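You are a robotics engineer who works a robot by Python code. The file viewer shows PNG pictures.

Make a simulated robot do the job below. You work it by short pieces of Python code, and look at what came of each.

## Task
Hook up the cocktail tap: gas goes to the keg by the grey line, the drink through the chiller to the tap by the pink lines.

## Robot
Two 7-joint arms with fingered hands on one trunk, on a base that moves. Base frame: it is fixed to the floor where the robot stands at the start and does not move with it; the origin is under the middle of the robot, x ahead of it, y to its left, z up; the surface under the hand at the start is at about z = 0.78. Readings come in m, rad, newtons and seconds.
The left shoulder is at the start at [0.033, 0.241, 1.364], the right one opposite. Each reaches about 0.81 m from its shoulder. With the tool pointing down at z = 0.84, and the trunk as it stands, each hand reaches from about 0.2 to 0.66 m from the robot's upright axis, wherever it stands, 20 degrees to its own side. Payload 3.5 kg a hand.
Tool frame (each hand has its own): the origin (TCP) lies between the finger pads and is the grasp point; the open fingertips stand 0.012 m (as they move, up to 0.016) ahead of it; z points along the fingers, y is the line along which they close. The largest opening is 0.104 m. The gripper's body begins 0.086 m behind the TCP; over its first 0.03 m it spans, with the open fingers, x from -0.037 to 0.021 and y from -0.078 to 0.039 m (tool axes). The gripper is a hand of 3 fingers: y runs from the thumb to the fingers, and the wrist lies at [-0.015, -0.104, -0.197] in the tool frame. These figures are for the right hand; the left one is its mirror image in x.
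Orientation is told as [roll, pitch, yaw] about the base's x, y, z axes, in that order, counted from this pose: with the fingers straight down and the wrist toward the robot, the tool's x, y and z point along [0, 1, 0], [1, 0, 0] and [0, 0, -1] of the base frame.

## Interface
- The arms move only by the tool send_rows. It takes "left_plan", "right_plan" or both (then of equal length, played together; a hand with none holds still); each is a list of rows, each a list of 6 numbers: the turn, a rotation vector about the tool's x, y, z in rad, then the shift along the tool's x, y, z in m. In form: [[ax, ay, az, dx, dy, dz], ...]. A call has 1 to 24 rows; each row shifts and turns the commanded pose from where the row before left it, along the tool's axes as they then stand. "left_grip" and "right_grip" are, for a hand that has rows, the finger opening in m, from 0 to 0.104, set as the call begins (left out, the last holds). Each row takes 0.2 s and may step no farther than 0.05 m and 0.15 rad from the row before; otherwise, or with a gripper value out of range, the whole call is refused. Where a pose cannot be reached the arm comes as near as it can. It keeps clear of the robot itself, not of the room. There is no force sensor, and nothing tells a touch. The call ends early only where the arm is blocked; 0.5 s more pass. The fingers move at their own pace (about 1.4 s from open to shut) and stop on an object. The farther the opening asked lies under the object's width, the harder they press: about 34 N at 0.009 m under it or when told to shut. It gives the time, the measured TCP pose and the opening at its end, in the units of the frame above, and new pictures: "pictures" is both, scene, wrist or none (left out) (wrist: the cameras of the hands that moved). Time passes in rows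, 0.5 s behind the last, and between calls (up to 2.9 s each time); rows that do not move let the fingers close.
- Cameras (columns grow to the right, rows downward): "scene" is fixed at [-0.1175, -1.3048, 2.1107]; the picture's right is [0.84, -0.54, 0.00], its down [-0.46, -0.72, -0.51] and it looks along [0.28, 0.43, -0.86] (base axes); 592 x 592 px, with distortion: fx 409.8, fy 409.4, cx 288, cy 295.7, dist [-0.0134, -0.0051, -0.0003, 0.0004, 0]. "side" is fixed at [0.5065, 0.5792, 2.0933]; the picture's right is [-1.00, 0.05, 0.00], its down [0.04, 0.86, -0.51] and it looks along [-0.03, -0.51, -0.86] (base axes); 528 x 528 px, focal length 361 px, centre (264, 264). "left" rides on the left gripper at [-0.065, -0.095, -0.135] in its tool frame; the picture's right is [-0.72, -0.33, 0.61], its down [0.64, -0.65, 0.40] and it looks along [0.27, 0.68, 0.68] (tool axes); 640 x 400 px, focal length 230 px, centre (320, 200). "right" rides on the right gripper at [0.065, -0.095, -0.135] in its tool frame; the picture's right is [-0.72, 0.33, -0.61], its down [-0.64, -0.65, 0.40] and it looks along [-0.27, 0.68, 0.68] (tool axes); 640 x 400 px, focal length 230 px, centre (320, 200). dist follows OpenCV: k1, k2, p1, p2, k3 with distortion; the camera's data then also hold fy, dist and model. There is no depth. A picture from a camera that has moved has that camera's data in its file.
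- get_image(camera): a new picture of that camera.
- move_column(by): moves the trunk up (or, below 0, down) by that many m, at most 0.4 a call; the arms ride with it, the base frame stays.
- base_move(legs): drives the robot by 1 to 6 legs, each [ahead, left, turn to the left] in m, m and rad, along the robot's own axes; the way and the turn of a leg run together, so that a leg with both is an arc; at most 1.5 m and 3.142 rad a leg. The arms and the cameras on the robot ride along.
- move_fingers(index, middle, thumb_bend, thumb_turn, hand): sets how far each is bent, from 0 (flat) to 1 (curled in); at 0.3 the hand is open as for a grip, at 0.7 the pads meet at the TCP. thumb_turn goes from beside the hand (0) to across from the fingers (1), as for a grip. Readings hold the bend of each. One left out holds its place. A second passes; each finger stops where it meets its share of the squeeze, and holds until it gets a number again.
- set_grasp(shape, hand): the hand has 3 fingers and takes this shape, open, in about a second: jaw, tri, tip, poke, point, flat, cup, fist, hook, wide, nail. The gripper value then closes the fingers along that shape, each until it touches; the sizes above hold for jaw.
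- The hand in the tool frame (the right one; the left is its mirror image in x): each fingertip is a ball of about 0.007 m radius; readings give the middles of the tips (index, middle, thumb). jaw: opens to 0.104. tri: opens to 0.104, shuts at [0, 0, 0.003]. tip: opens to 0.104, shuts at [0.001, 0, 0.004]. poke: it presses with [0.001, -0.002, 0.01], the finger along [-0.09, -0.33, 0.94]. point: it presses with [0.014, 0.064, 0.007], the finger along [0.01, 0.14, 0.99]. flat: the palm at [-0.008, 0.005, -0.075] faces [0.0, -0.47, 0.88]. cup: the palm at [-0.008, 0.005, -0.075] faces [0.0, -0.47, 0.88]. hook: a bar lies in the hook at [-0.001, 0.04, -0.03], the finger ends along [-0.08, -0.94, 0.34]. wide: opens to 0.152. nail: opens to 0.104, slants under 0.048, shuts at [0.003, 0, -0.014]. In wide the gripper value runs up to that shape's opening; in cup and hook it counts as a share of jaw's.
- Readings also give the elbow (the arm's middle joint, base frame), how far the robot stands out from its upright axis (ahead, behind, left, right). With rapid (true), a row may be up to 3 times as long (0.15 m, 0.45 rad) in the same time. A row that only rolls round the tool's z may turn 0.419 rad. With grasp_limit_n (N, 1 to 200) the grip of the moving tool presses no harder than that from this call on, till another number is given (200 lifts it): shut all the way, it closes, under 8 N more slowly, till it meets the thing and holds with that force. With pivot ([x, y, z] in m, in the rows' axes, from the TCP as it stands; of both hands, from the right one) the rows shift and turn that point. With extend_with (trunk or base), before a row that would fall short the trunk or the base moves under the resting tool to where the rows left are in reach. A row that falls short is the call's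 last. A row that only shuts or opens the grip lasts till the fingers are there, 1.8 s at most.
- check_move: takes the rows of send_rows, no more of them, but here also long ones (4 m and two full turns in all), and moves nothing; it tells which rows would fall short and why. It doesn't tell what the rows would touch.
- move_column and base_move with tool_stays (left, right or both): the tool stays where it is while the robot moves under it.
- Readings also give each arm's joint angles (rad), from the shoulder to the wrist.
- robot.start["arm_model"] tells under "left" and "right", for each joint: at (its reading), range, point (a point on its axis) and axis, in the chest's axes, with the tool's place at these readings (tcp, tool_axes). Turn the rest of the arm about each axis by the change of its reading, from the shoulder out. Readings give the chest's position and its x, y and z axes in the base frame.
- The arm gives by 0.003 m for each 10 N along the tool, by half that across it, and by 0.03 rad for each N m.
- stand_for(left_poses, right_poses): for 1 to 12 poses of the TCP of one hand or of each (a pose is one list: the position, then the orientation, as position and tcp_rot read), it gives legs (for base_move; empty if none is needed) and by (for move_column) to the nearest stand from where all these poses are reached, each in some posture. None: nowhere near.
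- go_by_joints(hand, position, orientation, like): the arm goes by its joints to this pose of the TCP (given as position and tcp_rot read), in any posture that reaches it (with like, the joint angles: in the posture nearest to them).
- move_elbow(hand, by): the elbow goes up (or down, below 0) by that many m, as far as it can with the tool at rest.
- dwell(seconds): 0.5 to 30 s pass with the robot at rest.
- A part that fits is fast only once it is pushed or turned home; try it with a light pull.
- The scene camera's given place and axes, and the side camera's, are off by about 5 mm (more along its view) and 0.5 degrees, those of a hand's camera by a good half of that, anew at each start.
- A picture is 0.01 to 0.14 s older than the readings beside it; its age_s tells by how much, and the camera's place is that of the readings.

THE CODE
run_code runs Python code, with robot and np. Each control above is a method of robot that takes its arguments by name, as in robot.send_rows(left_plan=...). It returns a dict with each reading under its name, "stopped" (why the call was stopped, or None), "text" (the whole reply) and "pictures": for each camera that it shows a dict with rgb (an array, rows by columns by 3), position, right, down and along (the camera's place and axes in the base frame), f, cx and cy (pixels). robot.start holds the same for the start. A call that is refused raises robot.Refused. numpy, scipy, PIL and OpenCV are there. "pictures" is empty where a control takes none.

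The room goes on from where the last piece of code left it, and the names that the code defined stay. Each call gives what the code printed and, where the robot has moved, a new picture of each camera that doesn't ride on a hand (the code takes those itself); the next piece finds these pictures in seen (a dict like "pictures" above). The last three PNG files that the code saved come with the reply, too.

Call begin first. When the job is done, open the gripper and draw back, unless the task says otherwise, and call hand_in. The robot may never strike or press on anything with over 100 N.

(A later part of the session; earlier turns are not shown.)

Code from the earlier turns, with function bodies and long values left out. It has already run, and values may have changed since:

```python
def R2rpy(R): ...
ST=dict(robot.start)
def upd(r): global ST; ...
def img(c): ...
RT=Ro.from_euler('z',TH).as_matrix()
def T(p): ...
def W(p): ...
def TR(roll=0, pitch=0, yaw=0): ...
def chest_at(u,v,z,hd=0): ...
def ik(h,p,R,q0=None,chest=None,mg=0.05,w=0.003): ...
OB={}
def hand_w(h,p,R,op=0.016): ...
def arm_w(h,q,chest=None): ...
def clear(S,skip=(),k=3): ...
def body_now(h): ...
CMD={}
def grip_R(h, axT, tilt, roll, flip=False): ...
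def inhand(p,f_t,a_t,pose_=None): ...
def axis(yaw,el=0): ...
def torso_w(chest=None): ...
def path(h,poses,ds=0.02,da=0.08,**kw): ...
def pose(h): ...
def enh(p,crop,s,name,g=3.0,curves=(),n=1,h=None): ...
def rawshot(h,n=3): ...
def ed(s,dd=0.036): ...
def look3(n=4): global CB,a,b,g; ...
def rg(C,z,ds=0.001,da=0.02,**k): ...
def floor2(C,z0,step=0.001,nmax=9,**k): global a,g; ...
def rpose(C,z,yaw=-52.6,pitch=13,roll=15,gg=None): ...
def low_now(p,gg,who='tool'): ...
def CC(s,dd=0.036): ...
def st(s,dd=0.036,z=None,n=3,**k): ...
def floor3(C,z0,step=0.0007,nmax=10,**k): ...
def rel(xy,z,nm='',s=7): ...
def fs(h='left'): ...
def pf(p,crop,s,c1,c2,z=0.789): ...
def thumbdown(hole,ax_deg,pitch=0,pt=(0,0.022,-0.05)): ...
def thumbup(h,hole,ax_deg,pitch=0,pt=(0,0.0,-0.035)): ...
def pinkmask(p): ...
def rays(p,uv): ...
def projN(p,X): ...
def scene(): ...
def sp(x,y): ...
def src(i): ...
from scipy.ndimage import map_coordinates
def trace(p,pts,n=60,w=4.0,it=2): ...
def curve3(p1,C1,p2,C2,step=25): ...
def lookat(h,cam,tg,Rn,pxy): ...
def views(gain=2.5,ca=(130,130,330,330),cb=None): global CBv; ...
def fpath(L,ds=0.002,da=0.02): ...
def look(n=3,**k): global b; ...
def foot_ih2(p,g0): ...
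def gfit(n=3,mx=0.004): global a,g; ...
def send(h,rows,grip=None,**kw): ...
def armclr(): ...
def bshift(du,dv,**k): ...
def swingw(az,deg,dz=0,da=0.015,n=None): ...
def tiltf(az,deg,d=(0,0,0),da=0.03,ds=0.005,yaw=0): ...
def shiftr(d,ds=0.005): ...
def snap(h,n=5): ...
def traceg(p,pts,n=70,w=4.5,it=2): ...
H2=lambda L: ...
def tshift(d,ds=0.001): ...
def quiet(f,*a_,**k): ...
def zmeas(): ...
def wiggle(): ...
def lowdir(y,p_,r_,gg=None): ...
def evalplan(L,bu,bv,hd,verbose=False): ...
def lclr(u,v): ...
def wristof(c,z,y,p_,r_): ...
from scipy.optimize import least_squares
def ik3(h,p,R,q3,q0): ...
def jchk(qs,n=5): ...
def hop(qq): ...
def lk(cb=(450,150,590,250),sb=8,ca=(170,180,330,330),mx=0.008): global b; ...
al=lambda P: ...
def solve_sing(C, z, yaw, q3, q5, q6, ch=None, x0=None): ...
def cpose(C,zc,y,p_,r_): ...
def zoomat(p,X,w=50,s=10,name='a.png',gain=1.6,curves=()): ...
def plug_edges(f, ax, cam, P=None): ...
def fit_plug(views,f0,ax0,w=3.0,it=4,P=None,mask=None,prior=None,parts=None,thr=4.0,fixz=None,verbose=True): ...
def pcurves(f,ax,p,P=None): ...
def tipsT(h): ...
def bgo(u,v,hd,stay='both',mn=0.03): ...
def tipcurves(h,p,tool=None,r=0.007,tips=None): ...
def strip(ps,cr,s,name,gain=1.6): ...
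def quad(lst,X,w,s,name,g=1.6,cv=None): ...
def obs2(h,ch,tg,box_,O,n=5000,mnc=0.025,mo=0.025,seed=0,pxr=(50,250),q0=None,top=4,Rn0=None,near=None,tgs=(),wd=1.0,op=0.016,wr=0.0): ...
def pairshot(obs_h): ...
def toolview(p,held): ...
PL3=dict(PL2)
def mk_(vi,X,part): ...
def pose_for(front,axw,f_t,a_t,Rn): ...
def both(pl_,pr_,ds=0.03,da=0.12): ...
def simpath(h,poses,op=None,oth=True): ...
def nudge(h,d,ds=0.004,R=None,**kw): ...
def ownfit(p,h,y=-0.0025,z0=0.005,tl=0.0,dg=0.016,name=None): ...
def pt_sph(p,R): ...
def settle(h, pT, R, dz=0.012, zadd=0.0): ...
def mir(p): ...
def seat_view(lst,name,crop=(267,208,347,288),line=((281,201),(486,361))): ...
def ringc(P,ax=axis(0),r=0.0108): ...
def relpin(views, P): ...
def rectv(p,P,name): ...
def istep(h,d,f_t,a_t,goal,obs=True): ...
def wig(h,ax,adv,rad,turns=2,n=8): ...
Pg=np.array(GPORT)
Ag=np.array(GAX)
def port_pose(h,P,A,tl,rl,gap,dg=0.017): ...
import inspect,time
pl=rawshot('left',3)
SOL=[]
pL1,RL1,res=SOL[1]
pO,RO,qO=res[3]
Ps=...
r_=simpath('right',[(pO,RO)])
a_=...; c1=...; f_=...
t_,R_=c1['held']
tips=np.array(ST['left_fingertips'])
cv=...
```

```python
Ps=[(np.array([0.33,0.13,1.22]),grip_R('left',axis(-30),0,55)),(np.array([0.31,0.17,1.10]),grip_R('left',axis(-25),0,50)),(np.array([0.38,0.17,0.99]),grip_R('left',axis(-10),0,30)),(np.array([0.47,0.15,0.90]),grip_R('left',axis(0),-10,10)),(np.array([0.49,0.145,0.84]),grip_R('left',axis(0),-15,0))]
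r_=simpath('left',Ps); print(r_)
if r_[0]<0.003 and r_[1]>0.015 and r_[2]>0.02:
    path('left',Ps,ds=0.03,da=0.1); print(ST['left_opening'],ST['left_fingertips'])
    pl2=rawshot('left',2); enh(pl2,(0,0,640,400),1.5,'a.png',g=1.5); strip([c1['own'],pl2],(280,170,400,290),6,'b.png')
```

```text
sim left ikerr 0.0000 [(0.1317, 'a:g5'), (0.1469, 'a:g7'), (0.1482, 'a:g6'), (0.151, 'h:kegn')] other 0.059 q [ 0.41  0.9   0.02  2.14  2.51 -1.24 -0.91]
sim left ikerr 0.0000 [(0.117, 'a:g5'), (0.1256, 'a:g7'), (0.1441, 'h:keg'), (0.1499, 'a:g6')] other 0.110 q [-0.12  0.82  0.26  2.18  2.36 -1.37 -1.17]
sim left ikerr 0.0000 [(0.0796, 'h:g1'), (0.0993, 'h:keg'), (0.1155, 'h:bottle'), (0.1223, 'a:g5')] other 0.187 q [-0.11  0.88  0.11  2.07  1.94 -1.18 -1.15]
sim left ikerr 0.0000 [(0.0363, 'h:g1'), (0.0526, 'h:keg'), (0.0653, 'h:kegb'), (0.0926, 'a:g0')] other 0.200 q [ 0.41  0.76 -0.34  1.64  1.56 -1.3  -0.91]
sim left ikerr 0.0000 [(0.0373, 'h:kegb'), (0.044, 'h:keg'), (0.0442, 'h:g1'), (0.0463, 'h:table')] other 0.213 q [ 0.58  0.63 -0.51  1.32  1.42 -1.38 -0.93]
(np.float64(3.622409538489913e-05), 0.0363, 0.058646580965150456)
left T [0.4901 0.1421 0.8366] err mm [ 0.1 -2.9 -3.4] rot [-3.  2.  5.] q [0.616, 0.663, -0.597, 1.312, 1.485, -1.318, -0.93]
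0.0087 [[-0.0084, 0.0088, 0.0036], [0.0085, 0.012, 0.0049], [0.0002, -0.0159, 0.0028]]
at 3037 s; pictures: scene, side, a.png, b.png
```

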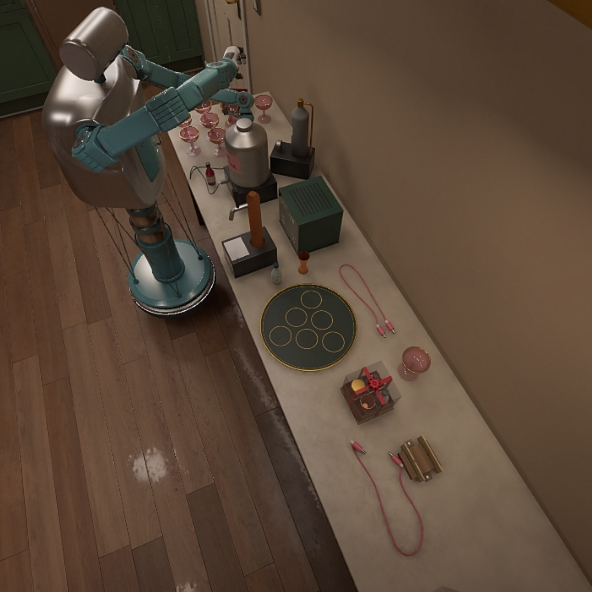

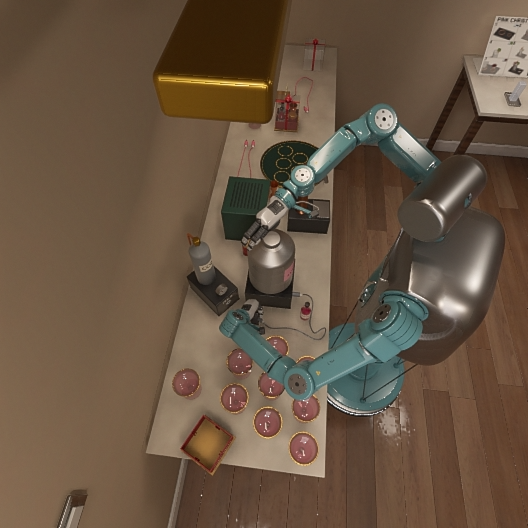

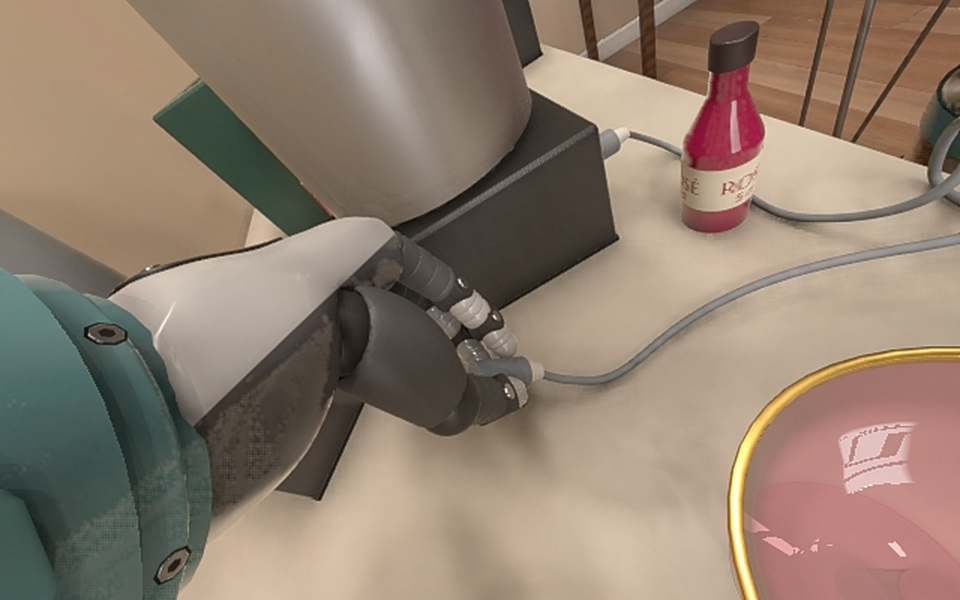

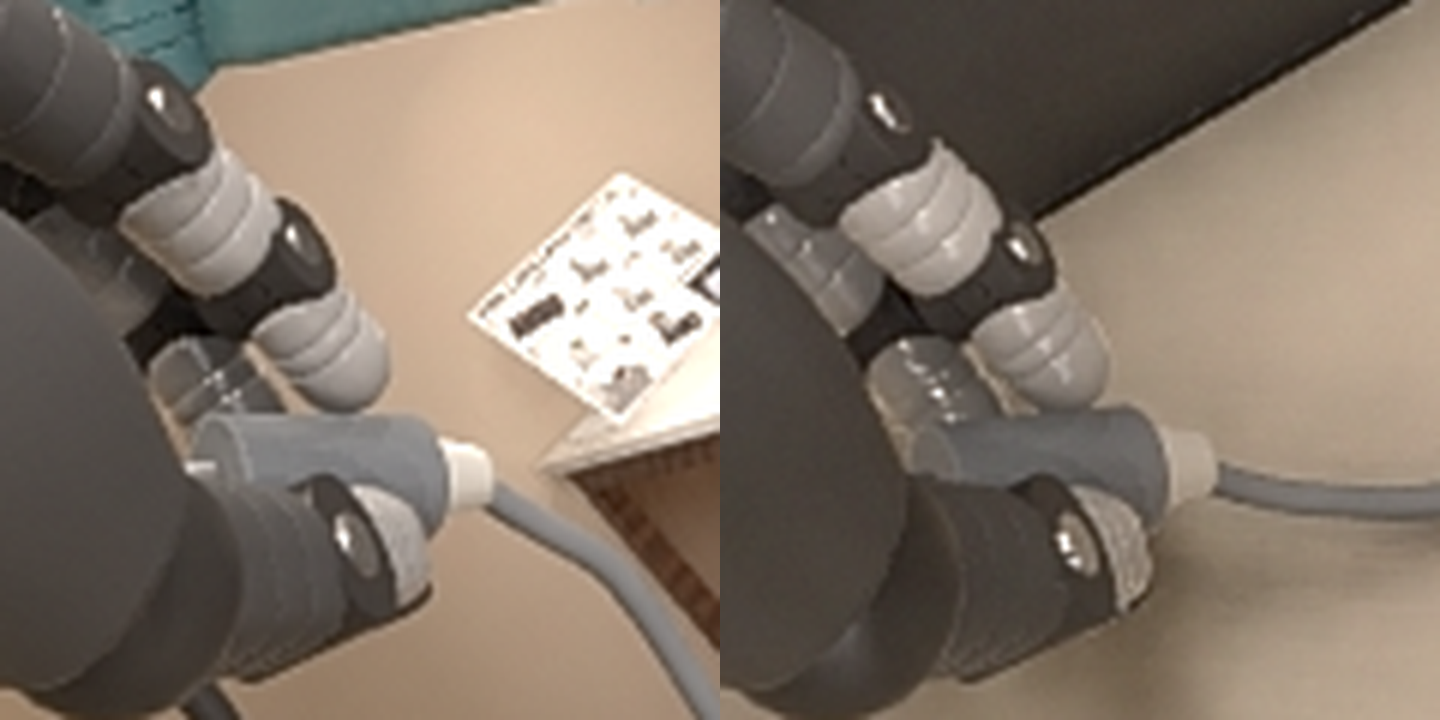

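```python
Rd=grip_R('left',axis(0),-20,0); pd=np.array([0.495,0.145,0.798])
print(simpath('left',[(pd+[0,0,0.024],Rd),(pd,Rd)]))
settle('left',pd,Rd)
a0=rawshot('left',2)
r=send('left',[[0]*6]*5,0.028); print(r['left_opening'])
a1=rawshot('left',2); upd(robot.dwell(seconds=1.5)); a2=rawshot('left',2)
strip([a0,a1,a2],(260,160,420,300),4,'b.png'); enh(a2,(0,0,640,400),1.5,'a.png',g=1.5)
```

```text
sim left ikerr 0.0000 [(0.0274, 'h:table'), (0.0359, 'h:kegb'), (0.0435, 'h:keg'), (0.0444, 'a:g0')] other 0.237 q [ 0.68  0.6  -0.61  1.11  1.52 -1.38 -1.01]
sim left ikerr 0.0000 [(0.0034, 'h:table'), (0.0264, 'h:apron'), (0.0301, 'a:g0'), (0.0313, 'h:g1')] other 0.253 q [ 0.68  0.56 -0.62  1.01  1.51 -1.35 -1.09]
(np.float64(1.5442088062918203e-05), 0.0034, 0.23749744221459507)
left T [0.4955 0.1445 0.809 ] err mm [ 0.5 -0.5 -1. ] rot [4. 3. 5.] q [0.682, 0.572, -0.618, 1.054, 1.51, -1.363, -1.051]
 e [ 1.  -0.8 -2.2] [3. 2. 6.]
left T [0.4944 0.1444 0.7993] err mm [ 0.4 -1.4 -0.9] rot [ 2. -3.  4.] q [0.675, 0.564, -0.62, 1.033, 1.508, -1.354, -1.084]
 at [-0.7 -0.2  1.4] z 0.7994032836381253
0.0271
at 3044 s; pictures: scene, side, b.png, a.png
```

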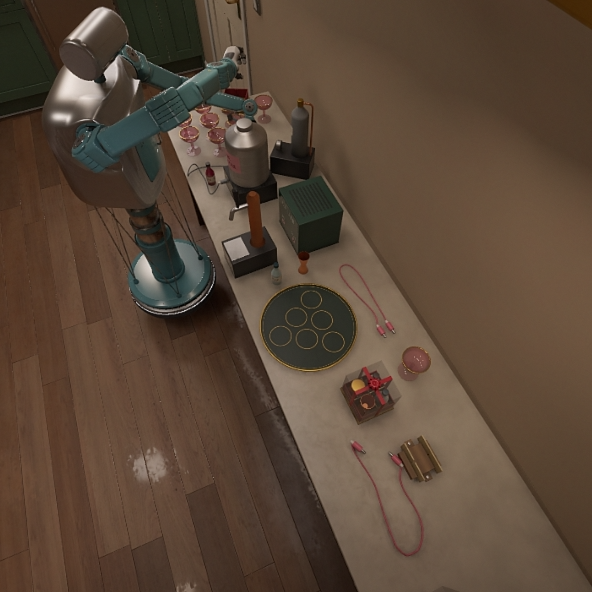

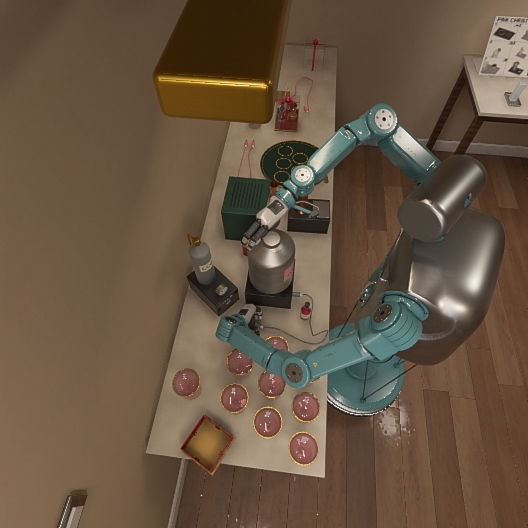

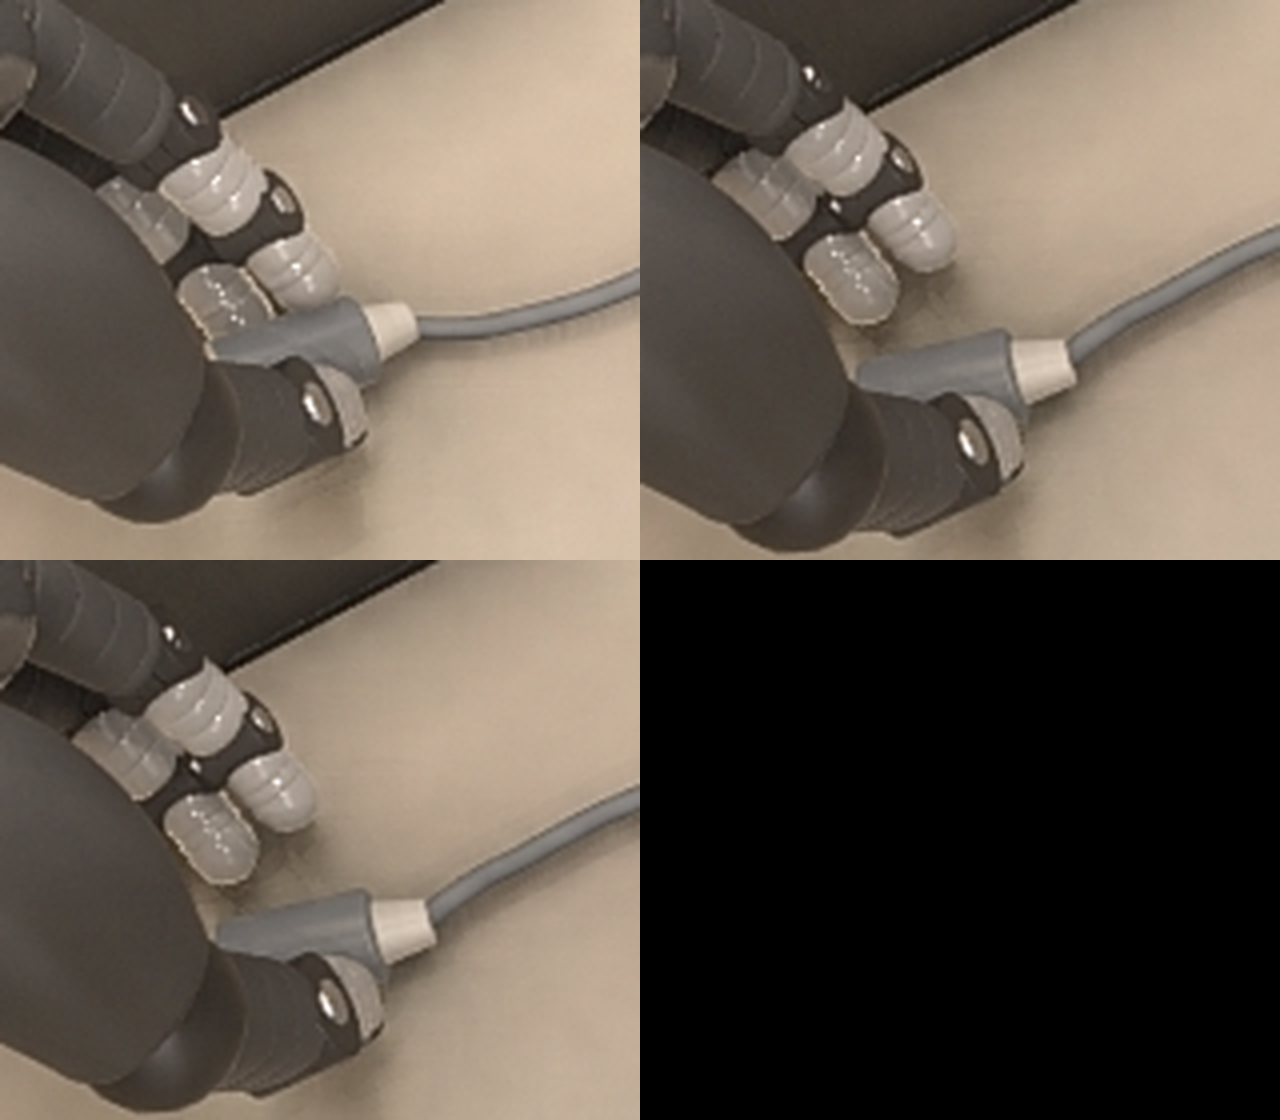

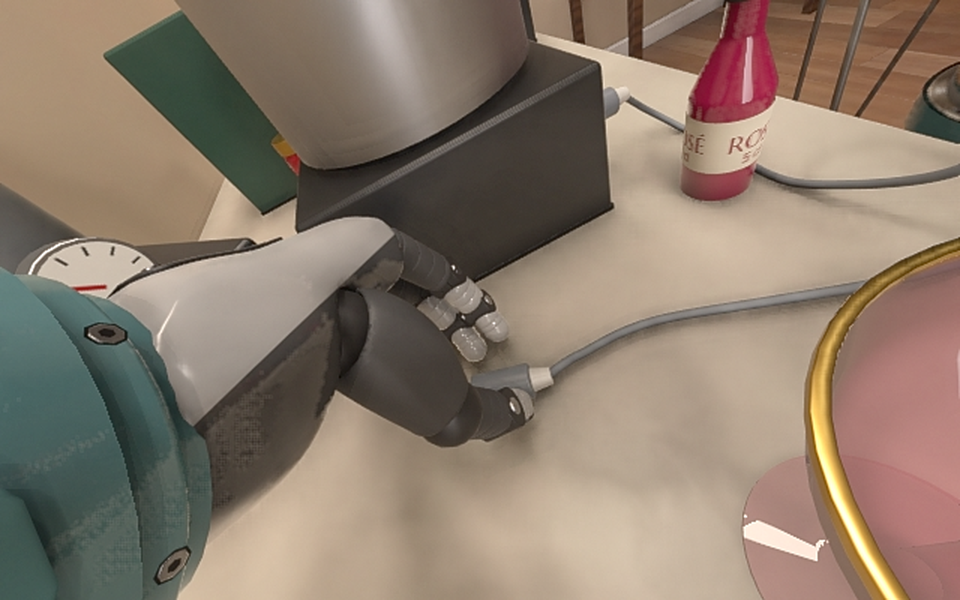

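```python
nudge('left',[0,0.008,0],ds=0.003); a3=rawshot('left',2)
upd(robot.dwell(seconds=2)); a4=rawshot('left',2)
strip([a2,a3,a4],(260,160,420,300),4,'b.png')
zoomat(img('side'),(0.33,0.12,0.79),60,8,'a.png',gain=1.3)
zoomat(img('scene'),(0.27,0.12,0.79),40,10,'c.png',gain=1.5)
```

```text
left T [0.4942 0.1526 0.7985] err mm [ 0.3 -1.2 -1.7] rot [ 2. -4.  4.] q [0.667, 0.578, -0.611, 1.035, 1.515, -1.358, -1.096]
a.png (238, 261, 358, 381) 8
c.png (157, 142, 237, 222) 10
at 3047 s; pictures: scene, side, b.png, a.png, c.png
```

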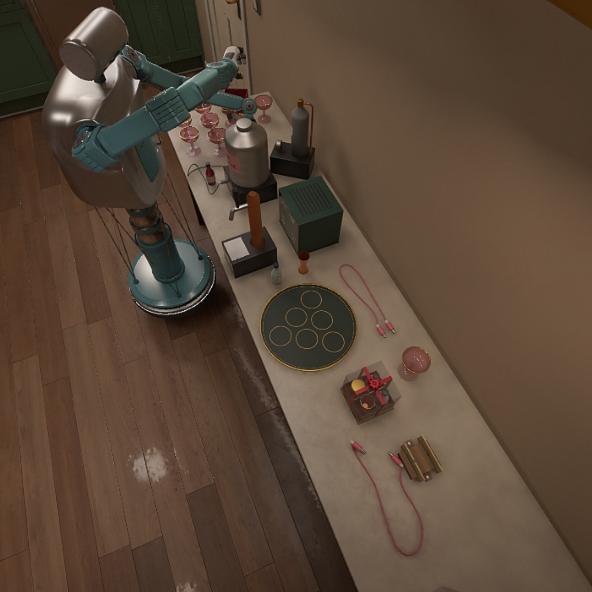

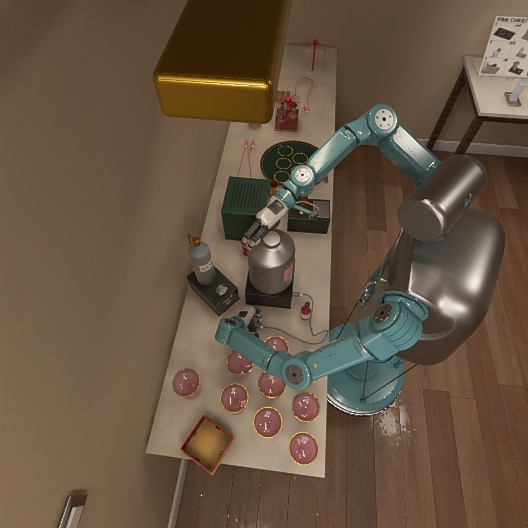

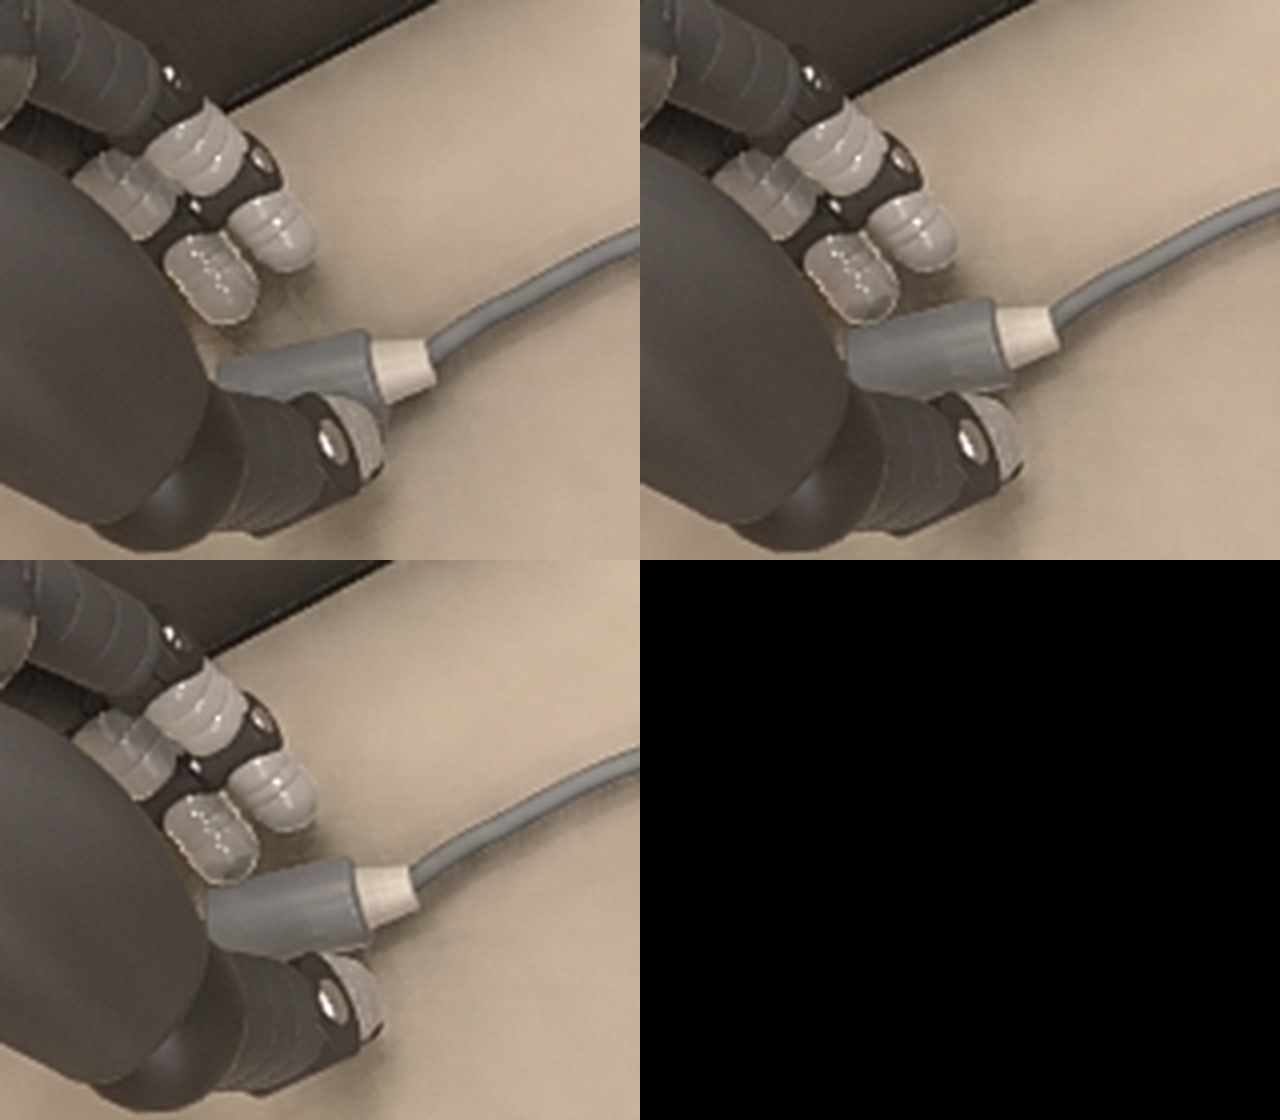

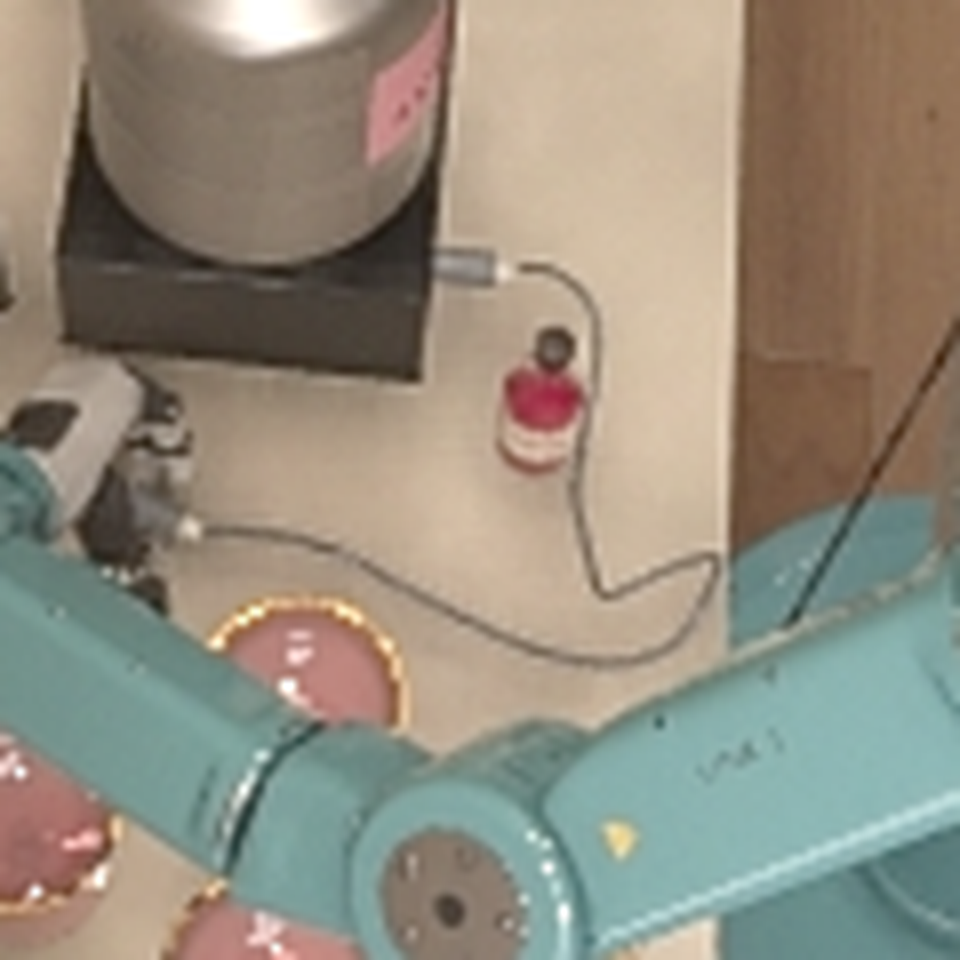

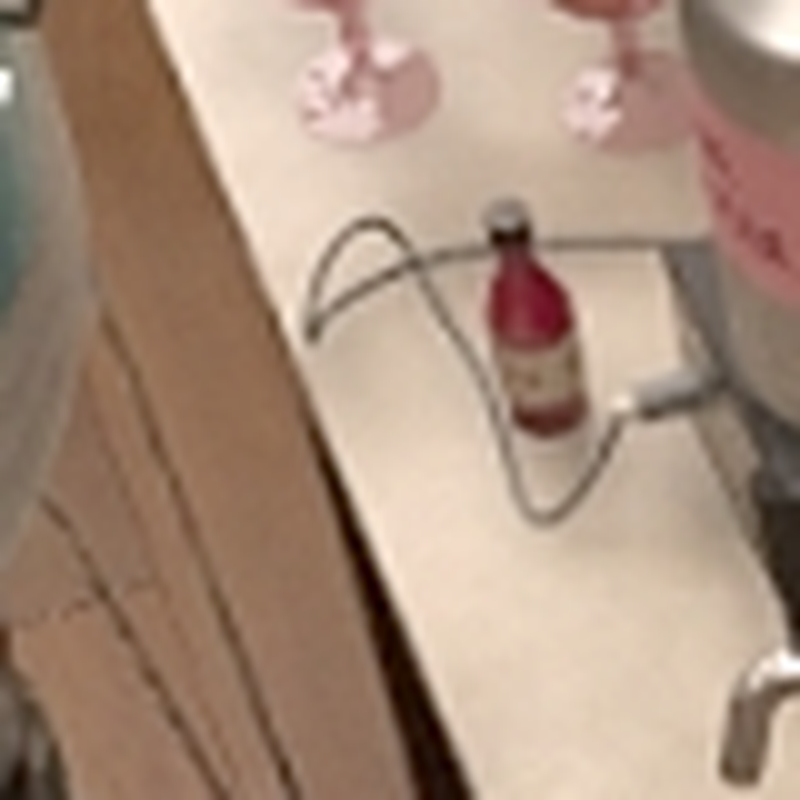

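```python
path('left',[(T(CMD['left'][0])+[0,0,0.02],CMD['left'][1]),(np.array([0.50,0.15,0.88]),grip_R('left',axis(0),0,5))],ds=0.01)
t0=time.time()
pP,RP=port_pose('left',Pg,Ag,10,10,0.015,dg=0.018)
for (u_,v_,hd_,cz) in [(0.01,-0.02,-15,1.2),(0.01,0.05,-22,1.22)]:
    ch_=chest_at(u_,v_,cz,hd_)
    pP0,_=port_pose('left',Pg,Ag,15,10,0.0,dg=0.02)
    q,e=ik('left',W(pP0),RP,[1.2,0.4,-1.2,0.8,1.6,-0.6,-1.5],ch_,mg=0.1); print((u_,v_,hd_,cz),q.round(2),round(e,4),clear(arm_w('left',q,ch_))[0],clear(np.vstack([torso_w(ch_),[[*W([u_,v_,0.1]),0.243]]]))[0])
    O=np.vstack([hand_w('left',W(pP),RP,0.011),arm_w('left',q,ch_)])
    res=obs2('right',ch_,Pg-0.003*Ag,[(0.48,0.66),(-0.2,0.05),(0.9,1.15)],O,n=5000,top=4,op=0.016,mnc=0.015,tgs=[Pg-0.016*Ag])
print(time.time()-t0)
```

```text
left T [0.5013 0.151  0.8781] err mm [ 1.3  1.  -1.9] rot [ 1. -1. -0.] q [0.478, 0.822, -0.51, 1.641, 1.45, -1.121, -0.915]
(0.01, -0.02, -15, 1.2) [ 1.17  0.62 -1.08  0.77  1.99 -1.54 -2.05] 0.0001 (0.0627, 'gauge') (0.0592, 'table')
[922, 203, 0, 0, 0]
(0.01, 0.05, -22, 1.22) [ 1.07  0.69 -1.08  0.89  2.01 -1.39 -1.95] 0.0001 (0.0627, 'gauge') (0.0679, 'table')
[444, 84, 0, 0, 0]
12.986115455627441
at 3049 s; pictures: scene, side
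```

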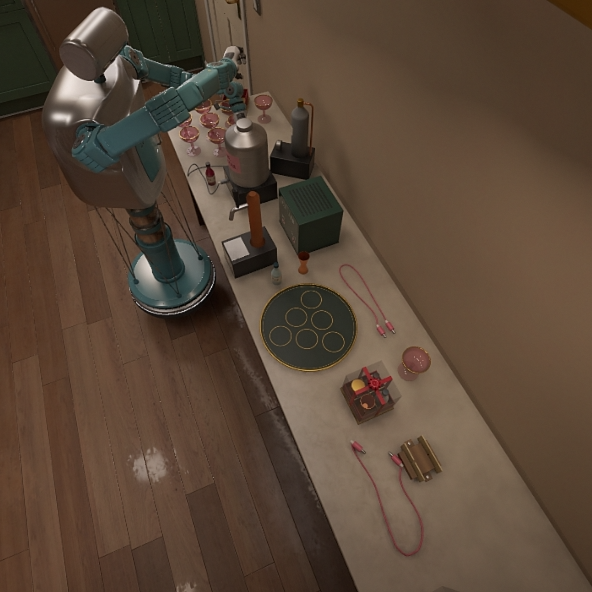

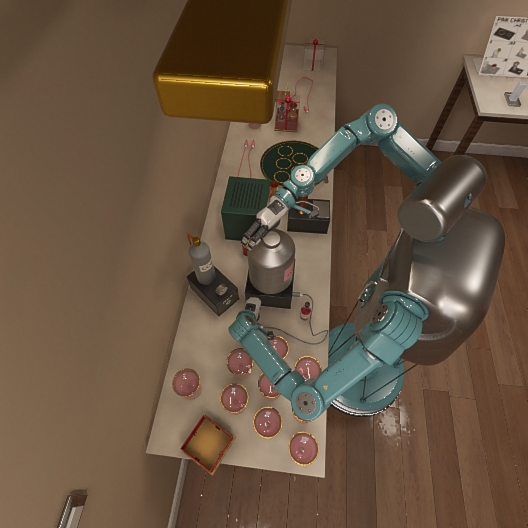

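```python
t0=time.time()
mg_=np.array([np.sin(np.radians(38.4)),np.cos(np.radians(38.4)),0])
apex=Pg+0.036*mg_; apex[2]=0.870
RAn=grip_R('left',mg_,10,45); nA=(-Ag+np.array([0,0,1.]))/2**0.5
pAn=apex+0.0087*nA-T(RAn@[0,-0.0025,0.001]); print(pAn,np.degrees(R2rpy(RT.T@RAn)))
for (u_,v_,hd_,cz) in [(0.01,0.03,-20,1.22),(0.01,0.05,-25,1.25)]:
    ch_=chest_at(u_,v_,cz,hd_)
    q,e=ik('left',W(pP0),RP,[1.2,0.4,-1.2,0.8,1.6,-0.6,-1.5],ch_,mg=0.1); print((u_,v_,hd_,cz),q.round(2),round(e,4),clear(arm_w('left',q,ch_))[0])
    q2,e2=ik('left',W(pAn),RAn,None,ch_,mg=0.1); print(' anvil',q2.round(2),round(e2,4),clear(arm_w('left',q2,ch_))[0],clear(hand_w('left',W(pAn),RAn,0.011),k=4))
    O=np.vstack([hand_w('left',W(pP),RP,0.011),arm_w('left',q,ch_)])
    res=obs2('right',ch_,Pg-0.004*Ag,[(0.50,0.62),(-0.02,0.12),(1.0,1.2)],O,n=5000,top=5,op=0.016,mnc=0.015,mo=0.03,tgs=[Pg-0.014*Ag],pxr=(30,290))
print(time.time()-t0)
```

```text
[0.6318 0.1181 0.8786] [ 10.  -45.  -38.4]
(0.01, 0.03, -20, 1.22) [ 1.09  0.65 -1.08  0.83  2.   -1.43 -2.  ] 0.0001 (0.0627, 'gauge')
 anvil [ 0.03  0.23  0.14  1.8   0.97 -0.4  -0.84] 0.0001 (-0.0239, 'g2') [(-0.0009, 'g1'), (0.0047, 'gauge'), (0.005, 'gasb'), (0.0371, 'g0')]
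0.335 cam [0.572 0.021 1.156] tcp [ 0.6482 -0.0514  1.0129] [ 12.  -1. -24.] [102. 333.] [ 1.72 -0.28 -1.74  0.76  1.14 -1.04  1.34] (0.0187, 'kegn')
0.337 cam [0.536 0.016 1.15 ] tcp [ 0.6375 -0.0726  1.0346] [-10.  -4.  -1.] [ 31. 210.] [ 1.83 -0.28 -1.85  0.81  1.23 -1.05  0.89] (0.018, 'kegn')
0.348 cam [0.534 0.006 1.158] tcp [ 0.6447 -0.0613  1.037 ] [  6. -10.  -8.] [ 56. 301.] [ 1.9  -0.17 -1.97  1.02  1.2  -0.84  1.31] (0.0198, 'kegn')
0.349 cam [ 0.555 -0.01   1.159] tcp [ 0.6237 -0.0834  1.0129] [  7.   3. -18.] [ 80. 267.] [ 1.81 -0.17 -1.84  0.91  1.33 -1.04  1.23] (0.0297, 'kegn')
0.35 cam [ 0.573 -0.006  1.164] tcp [ 0.6522 -0.0867  1.027 ] [ 10.  -4. -24.] [ 34. 348.] [ 1.81 -0.21 -1.86  0.85  1.21 -1.01  1.39] (0.0357, 'kegn')
[316, 15, 13, 5, 0]
(0.01, 0.05, -25, 1.25) [ 0.99  0.69 -1.05  0.8   2.02 -1.37 -2.04] 0.0001 (0.0627, 'gauge')
 anvil [-0.04  0.24  0.16  1.74  1.08 -0.28 -0.95] 0.0001 (-0.0041, 'g1') [(-0.0009, 'g1'), (0.0047, 'gauge'), (0.005, 'gasb'), (0.0371, 'g0')]
0.348 cam [0.534 0.006 1.158] tcp [ 0.6447 -0.0613  1.037 ] [  6. -10.  -8.] [ 56. 301.] [ 1.73 -0.28 -1.9   0.81  1.17 -0.78  1.13] (0.0198, 'kegn')
0.366 cam [0.53  0.014 1.178] tcp [ 0.646  -0.0488  1.06  ] [ 10. -13. -11.] [ 71. 343.] [ 1.8  -0.26 -1.95  0.91  1.13 -0.74  1.34] (0.0233, 'gas')
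0.382 cam [ 0.529 -0.014  1.188] tcp [ 0.5888 -0.1097  1.0518] [ -2.   2. -20.] [ 37. 218.] [ 1.84 -0.22 -1.87  0.92  1.34 -1.15  1.16] (0.0217, 'keg')
0.392 cam [ 0.523 -0.016  1.197] tcp [ 0.648  -0.07    1.0834] [ -1. -11.   6.] [ 46. 267.] [ 1.79 -0.24 -1.79  0.8   1.31 -0.77  0.71] (0.0282, 'gas')
[112, 5, 5, 4, 0]
7.535290956497192
at 3049 s; pictures: none, as the robot has not moved
```

```python
def anvil_pose(h,apex,ax,tl,rl,zs=0.001):
    R_=grip_R(h,ax,tl,rl); R1=grip_R(h,ax,0,rl); n_=-T(R1@[0,0,1.])
    return np.array(apex)+0.0087*n_-T(R_@[0,-0.0025,zs]),R_,n_
ch=(np.array(ST['chest position']),np.array(ST['chest axes']).T)
print([ (n,OB[n][1].round(3)) for n in ['g0','g1','g2','g3']])
for nm,ap,ax_ in [('kegFL',(0.392,0.061,0.875),axis(0)),('gasF',apex,mg_)]:
    for rl_ in (30,35,40):
        p_,R_,n_=anvil_pose('left',ap,ax_,10,rl_)
        q,e=ik('left',W(p_),R_,[0.3,1.1,-0.6,1.9,1.2,-0.5,-0.5],ch,mg=0.1)
        print(nm,rl_,p_.round(3),q.round(2),round(e,4),clear(arm_w('left',q,ch))[0],clear(hand_w('left',W(p_),R_,0.011),k=5))
```

```text
[('g0', array([0.528, 0.323, 0.84 ])), ('g1', array([0.417, 0.265, 0.84 ])), ('g2', array([0.302, 0.323, 0.84 ])), ('g3', array([0.415, 0.381, 0.84 ]))]
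kegFL 30 [0.392 0.064 0.885] [ 0.15  0.91 -0.68  2.01  1.51 -0.36 -1.02] 0.0002 (0.0414, 'g1') [(0.0025, 'keg'), (0.0047, 'kegb'), (0.0355, 'kegn'), (0.0455, 'bottle'), (0.0456, 'plugB')]
kegFL 35 [0.392 0.065 0.884] [-0.02  0.76 -0.44  1.96  1.7  -0.5  -1.32] 0.0002 (0.0271, 'g1') [(0.0046, 'kegb'), (0.0047, 'keg'), (0.0347, 'g1'), (0.0377, 'kegn'), (0.0392, 'g2')]
kegFL 40 [0.392 0.065 0.884] [-0.1   0.62 -0.28  1.9   1.81 -0.64 -1.52] 0.0002 (0.0125, 'g1') [(0.0045, 'kegb'), (0.007, 'keg'), (0.02, 'g1'), (0.0259, 'g2'), (0.04, 'kegn')]
gasF 30 [0.634 0.117 0.88 ] [ 0.25  0.32 -0.14  1.61  0.33 -0.55 -0.15] 0.0001 (0.0245, 'g2') [(-0.0034, 'gauge'), (0.0047, 'gasb'), (0.056, 'keg'), (0.0568, 'g1'), (0.0594, 'gas')]
gasF 35 [0.633 0.117 0.879] [ 0.2   0.26 -0.08  1.6   0.42 -0.43 -0.3 ] 0.0001 (0.0186, 'g2') [(-0.0007, 'gauge'), (0.0054, 'gasb'), (0.0376, 'g1'), (0.0595, 'keg'), (0.0606, 'g0')]
gasF 40 [0.632 0.118 0.879] [ 0.17  0.25 -0.06  1.57  0.57 -0.3  -0.46] 0.0001 (0.0127, 'g2') [(0.0022, 'gauge'), (0.0053, 'gasb'), (0.0184, 'g1'), (0.0481, 'g0'), (0.0623, 'keg')]
at 3049 s; pictures: none, as the robot has not moved
```

```python
O=body_now('right'); Rn0=pose('left')[1]; VS=[]
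for bx in ([(0.49,0.54),(0.10,0.13),(0.86,0.93)],[(0.56,0.60),(0.17,0.21),(0.86,0.93)],[(0.53,0.57),(0.13,0.16),(0.93,0.98)]):
    res=obs2('left',ch,Pg,bx,O,n=2500,top=3,op=0.028,mnc=0.02,Rn0=Rn0,wr=0.04,pxr=(60,220)); VS.append(res)
```

```text
0.094 cam [0.534 0.111 0.873] tcp [0.6837 0.1895 0.8181] [ 27. -19. -17.] [436.  90.] [ 0.48  0.31 -0.41  1.23 -0.53 -0.84  0.68] (0.02, 'table')
0.102 cam [0.539 0.128 0.886] tcp [0.7062 0.1757 0.8506] [ 35. -20. -33.] [481.  88.] [ 0.45 -0.03  0.18  1.26 -0.44 -0.5  -0.26] (0.0311, 'g1')
0.102 cam [0.537 0.123 0.885] tcp [0.7098 0.1604 0.8735] [ 36. -32. -36.] [525. 139.] [ 0.48 -0.25  0.52  1.3   0.2  -0.26 -1.16] (0.0285, 'gasb')
[2493, 367, 367, 5, 0]
0.124 cam [0.571 0.183 0.895] tcp [0.739  0.1424 0.8532] [ 32. -21. -61.] [497.  54.] [ 0.65  0.44 -0.41  0.98  0.98 -0.32 -1.  ] (0.0282, 'gasb')
0.126 cam [0.564 0.185 0.891] tcp [0.7237 0.1506 0.8228] [ 16. -22. -49.] [475.  88.] [ 0.66  0.45 -0.43  0.89  1.16 -0.36 -0.92] (0.0235, 'table')
0.126 cam [0.578 0.175 0.912] tcp [0.73   0.1668 0.8215] [ 16. -11. -44.] [519.  61.] [ 0.74  0.42 -0.43  0.87  0.69 -0.54 -0.49] (0.026, 'table')
[361, 51, 51, 4, 0]
0.125 cam [0.568 0.142 0.932] tcp [0.7155 0.1509 0.8333] [ 16.  -8. -39.] [504. 145.] [ 0.72  0.38 -0.41  1.01  0.41 -0.71 -0.2 ] (0.0279, 'gasb')
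0.127 cam [0.559 0.136 0.934] tcp [0.7227 0.1274 0.8664] [ 21. -19. -44.] [540. 193.] [ 0.61  0.3  -0.2   1.15  0.36 -0.6  -0.41] (0.0256, 'gasb')
0.126 cam [0.569 0.146 0.931] tcp [0.7007 0.1633 0.8139] [ 10.  -2. -34.] [479. 131.] [ 0.75  0.42 -0.48  0.95  0.5  -0.78 -0.1 ] (0.0216, 'table')
[2409, 591, 591, 3, 0]
at 3049 s; pictures: none, as the robot has not moved
```

```python
A1=(VS[2][0][0]+[0,0.005,0.012],VS[2][0][1]); A2=(VS[1][0][0]+[-0.005,0.01,0.005],VS[1][0][1]); A3=(VS[0][0][0]+[0,0.005,0.012],VS[0][0][1])
mid=(np.array([0.60,0.19,0.90]),TR(10,-8,-60))
r_=simpath('left',[mid,A1,A2,A3]); print(r_)
if r_[0]<0.003 and r_[1]>0.015:
    path('left',[mid,A1],ds=0.02); print(clear(body_now('left')))
    G1=snap('left'); enh(G1,(0,0,640,400),1.5,'a.png',g=1.5); zoomat(G1,Pg,50,8,'b.png',1.8,ringc(Pg,Ag,0.012))
```

```text
sim left ikerr 0.0000 [(0.0532, 'h:g0'), (0.056, 'h:gasb'), (0.0602, 'h:gauge'), (0.0642, 'h:g1')] other 0.203 q [ 0.42  0.82 -0.37  1.67  1.01 -0.89 -0.43]
sim left ikerr 0.0000 [(0.0205, 'h:gasb'), (0.0417, 'h:gauge'), (0.0511, 'h:table'), (0.0684, 'h:g0')] other 0.201 q [ 0.72  0.43 -0.45  1.06  0.43 -0.74 -0.16]
sim left ikerr 0.0001 [(0.0346, 'h:gasb'), (0.0463, 'h:gauge'), (0.0469, 'a:g0'), (0.0494, 'h:g0')] other 0.223 q [ 0.73  0.62 -0.77  1.05  0.82 -0.2  -0.5 ]
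sim left ikerr 0.0001 [(0.0265, 'a:g1'), (0.0274, 'a:g2'), (0.0285, 'h:kegb'), (0.0321, 'h:table')] other 0.231 q [ 0.42 -0.01  0.1   1.28 -0.64 -0.66  0.19]
(np.float64(0.00011549023585046536), 0.0205, 0.20113630974088204)
left T [0.7174 0.1553 0.8437] err mm [ 1.9 -0.5 -1.6] rot [ 0. -1.  1.] q [0.737, 0.433, -0.473, 1.04, 0.443, -0.728, -0.148]
[(0.036, 'gasb'), (0.0495, 'table'), (0.0516, 'gauge')]
135 left [0.571  0.1461 0.9433]
b.png (474, 95, 574, 195) 8
at 3053 s; pictures: scene, side, a.png, b.png
```

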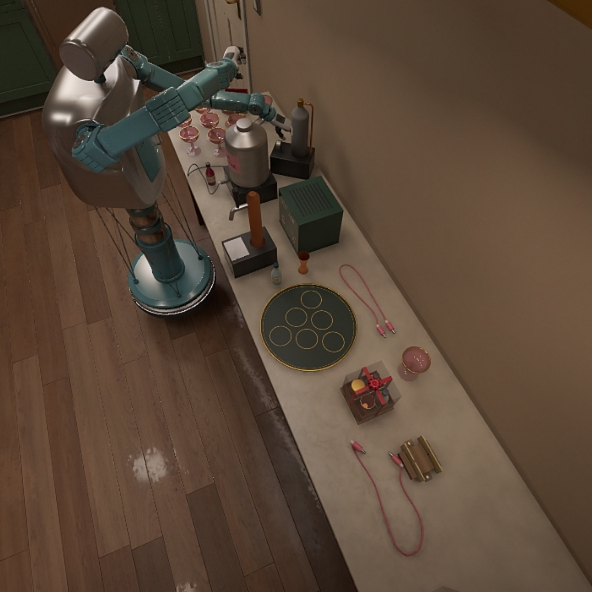

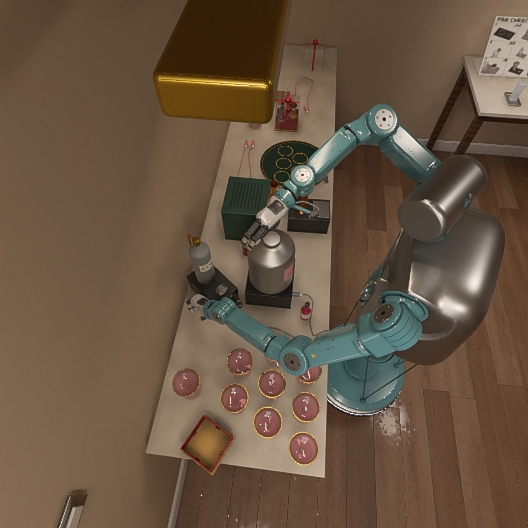

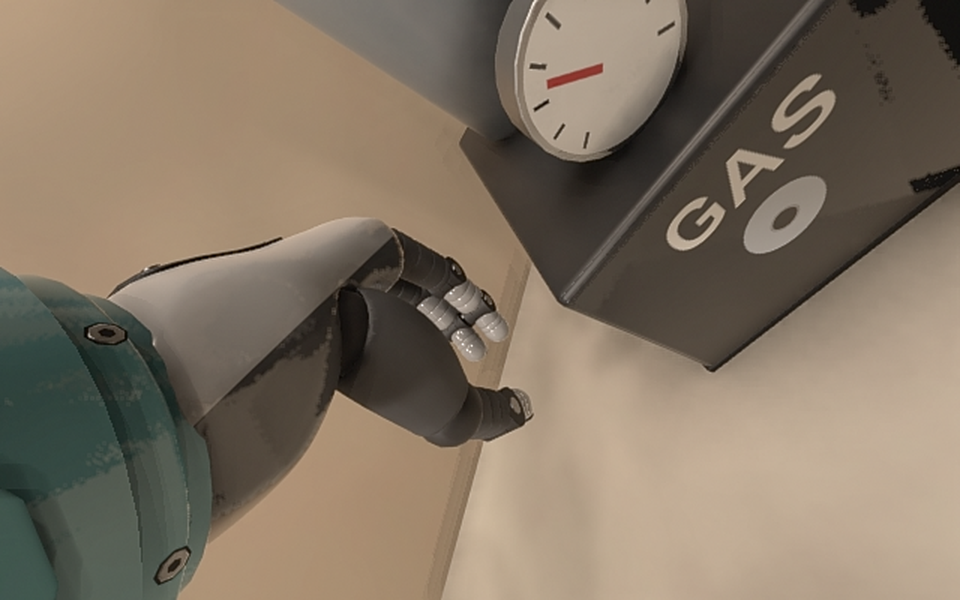

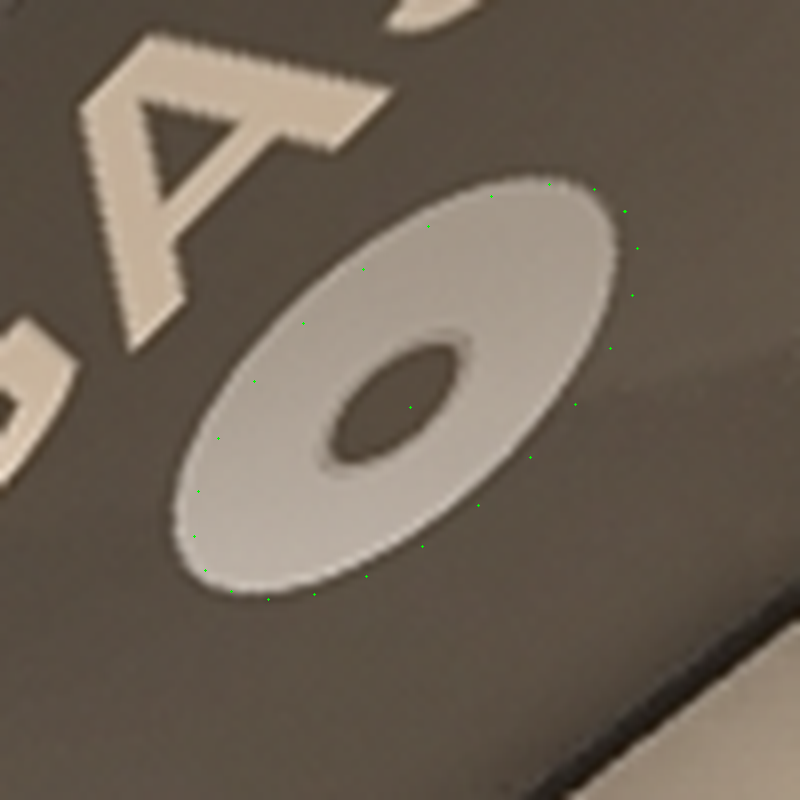

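```python
path('left',[A2],ds=0.015); print(clear(body_now('left'))); G2=snap('left')
A3b=(A3[0]+[0,0,0.012],A3[1])
r_=simpath('left',[A3b]); print(r_)
path('left',[A3b],ds=0.015); print(clear(body_now('left'))); G3=snap('left')
def fit_ring(views,P0,yaw0,r0=0.012,fixr=False,fixyaw=False,w=4.0,it=4,mask=None):
    x=np.r_[P0,np.radians(yaw0),r0]; th=np.linspace(0,2*np.pi,60,endpoint=False)
    def pts(x,dr=0):
        ax=np.array([np.cos(x[3]),np.sin(x[3]),0]); e1=np.cross(ax,[0,0,1.])
        return np.array([W(x[:3]+(x[4]+dr)*(np.cos(t)*e1+np.sin(t)*np.array([0,0,1.]))) for t in th])
    for k in range(it):
        ww=w if k<it-2 else 1.6; obs=[]
        for vi,p in enumerate(views):
            im=p['rgb'].astype(float); q,_=projN(p,pts(x)); tg=np.roll(q,-1,0)-np.roll(q,1,0); N=np.stack([tg[:,1],-tg[:,0]],1); N/=np.linalg.norm(N,axis=1)[:,None]
            if ((q-q.mean(0))*N).sum()<0: N=-N
            s=np.arange(-ww-0.5,ww+0.51,0.1)
            for j in range(len(q)):
                if not(6<q[j,0]<633 and 6<q[j,1]<393): continue
                if mask and mask(vi,q[j]): continue
                Q=q[j]+s[:,None]*N[j]; pr=map_coordinates(im[...,0],[Q[:,1],Q[:,0]],order=1); gr=pr[:-10]-pr[10:]; ss=s[5:-5]; i=gr.argmax()
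                if gr[i]<8 or i in(0,len(ss)-1): continue
                m=np.abs(ss-ss[i])<0.9; gg=np.clip(gr[m]-0.5*gr[i],0,None); obs.append((vi,j,q[j]+(gg@ss[m])/gg.sum()*N[j],N[j]))
        def res(y):
            out=[]; X=pts(y)
            for vi,p in enumerate(views):
                q,_=projN(p,X); out+=[(q[o[1]]-o[2])@o[3] for o in obs if o[0]==vi]
            return np.array(out+[(y[4]-r0)*(1e5 if fixr else 1),(y[3]-np.radians(yaw0))*(1e3 if fixyaw else 0.1)])
        s_=least_squares(res,x,loss='soft_l1',f_scale=0.4,x_scale=[1e-3]*3+[0.02,1e-3]); x=s_.x
    print('ring',x[:3].round(4),'yaw %.1f r %.4f'%(np.degrees(x[3]),x[4]),'n',len(obs),'mad %.2f'%np.median(np.abs(s_.fun[:-2]))); return x[:3],np.degrees(x[3])
for vs in ([G1],[G2],[G3]): fit_ring(vs,Pg,-38.4,fixr=True)
for vs in ([G1,G2],[G1,G3],[G2,G3],[G1,G2,G3]): Pg2,yg2=fit_ring(vs,Pg,-38.4)
quad([G1,G2,G3],Pg2,60,4,'a.png',cv=lambda p:ringc(Pg2,axis(yg2),0.012))
strip([G2,G3],(0,0,640,400),1.2,'b.png')
```

```text
left T [0.7355 0.1527 0.8575] err mm [ 1.5  0.3 -0.7] rot [ 0. -7. 10.] q [0.714, 0.599, -0.723, 1.038, 0.841, -0.204, -0.565]
[(0.0355, 'gasb'), (0.0452, 'g0'), (0.0471, 'gauge')]
136 left [0.5685 0.1928 0.9005]
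sim left ikerr 0.0001 [(0.0285, 'a:g2'), (0.0306, 'a:g1'), (0.0322, 'h:kegb'), (0.0373, 'h:gasb')] other 0.220 q [ 0.42 -0.03  0.13  1.33 -0.61 -0.69  0.12]
(np.float64(0.00011523027433239855), 0.0285, 0.21966871001419608)
left T [0.6832 0.1947 0.8413] err mm [-0.6  0.2 -0.8] rot [ 6. -2.  4.] q [0.417, 0.157, -0.122, 1.33, -0.564, -0.798, 0.375]
[(0.028, 'g2'), (0.0308, 'g1'), (0.0308, 'kegb')]
137 left [0.5337 0.1176 0.8978]
ring [0.6143 0.0866 0.8301] yaw -38.5 r 0.0120 n 60 mad 0.09
ring [0.6151 0.0871 0.8307] yaw -38.3 r 0.0120 n 60 mad 0.08
ring [0.6137 0.088  0.8303] yaw -38.4 r 0.0120 n 60 mad 0.09
ring [0.6147 0.088  0.8313] yaw -38.3 r 0.0119 n 92 mad 0.15
ring [0.6151 0.0875 0.8291] yaw -38.4 r 0.0122 n 85 mad 0.13
ring [0.6139 0.088  0.8301] yaw -38.5 r 0.0120 n 71 mad 0.10
ring [0.6146 0.0874 0.8308] yaw -41.3 r 0.0120 n 104 mad 0.32
tmp.png (460, 85, 580, 205) 4
tmp.png (435, -11, 555, 109) 4
tmp.png (433, 37, 553, 157) 4
at 3058 s; pictures: scene, side, a.png, b.png
```

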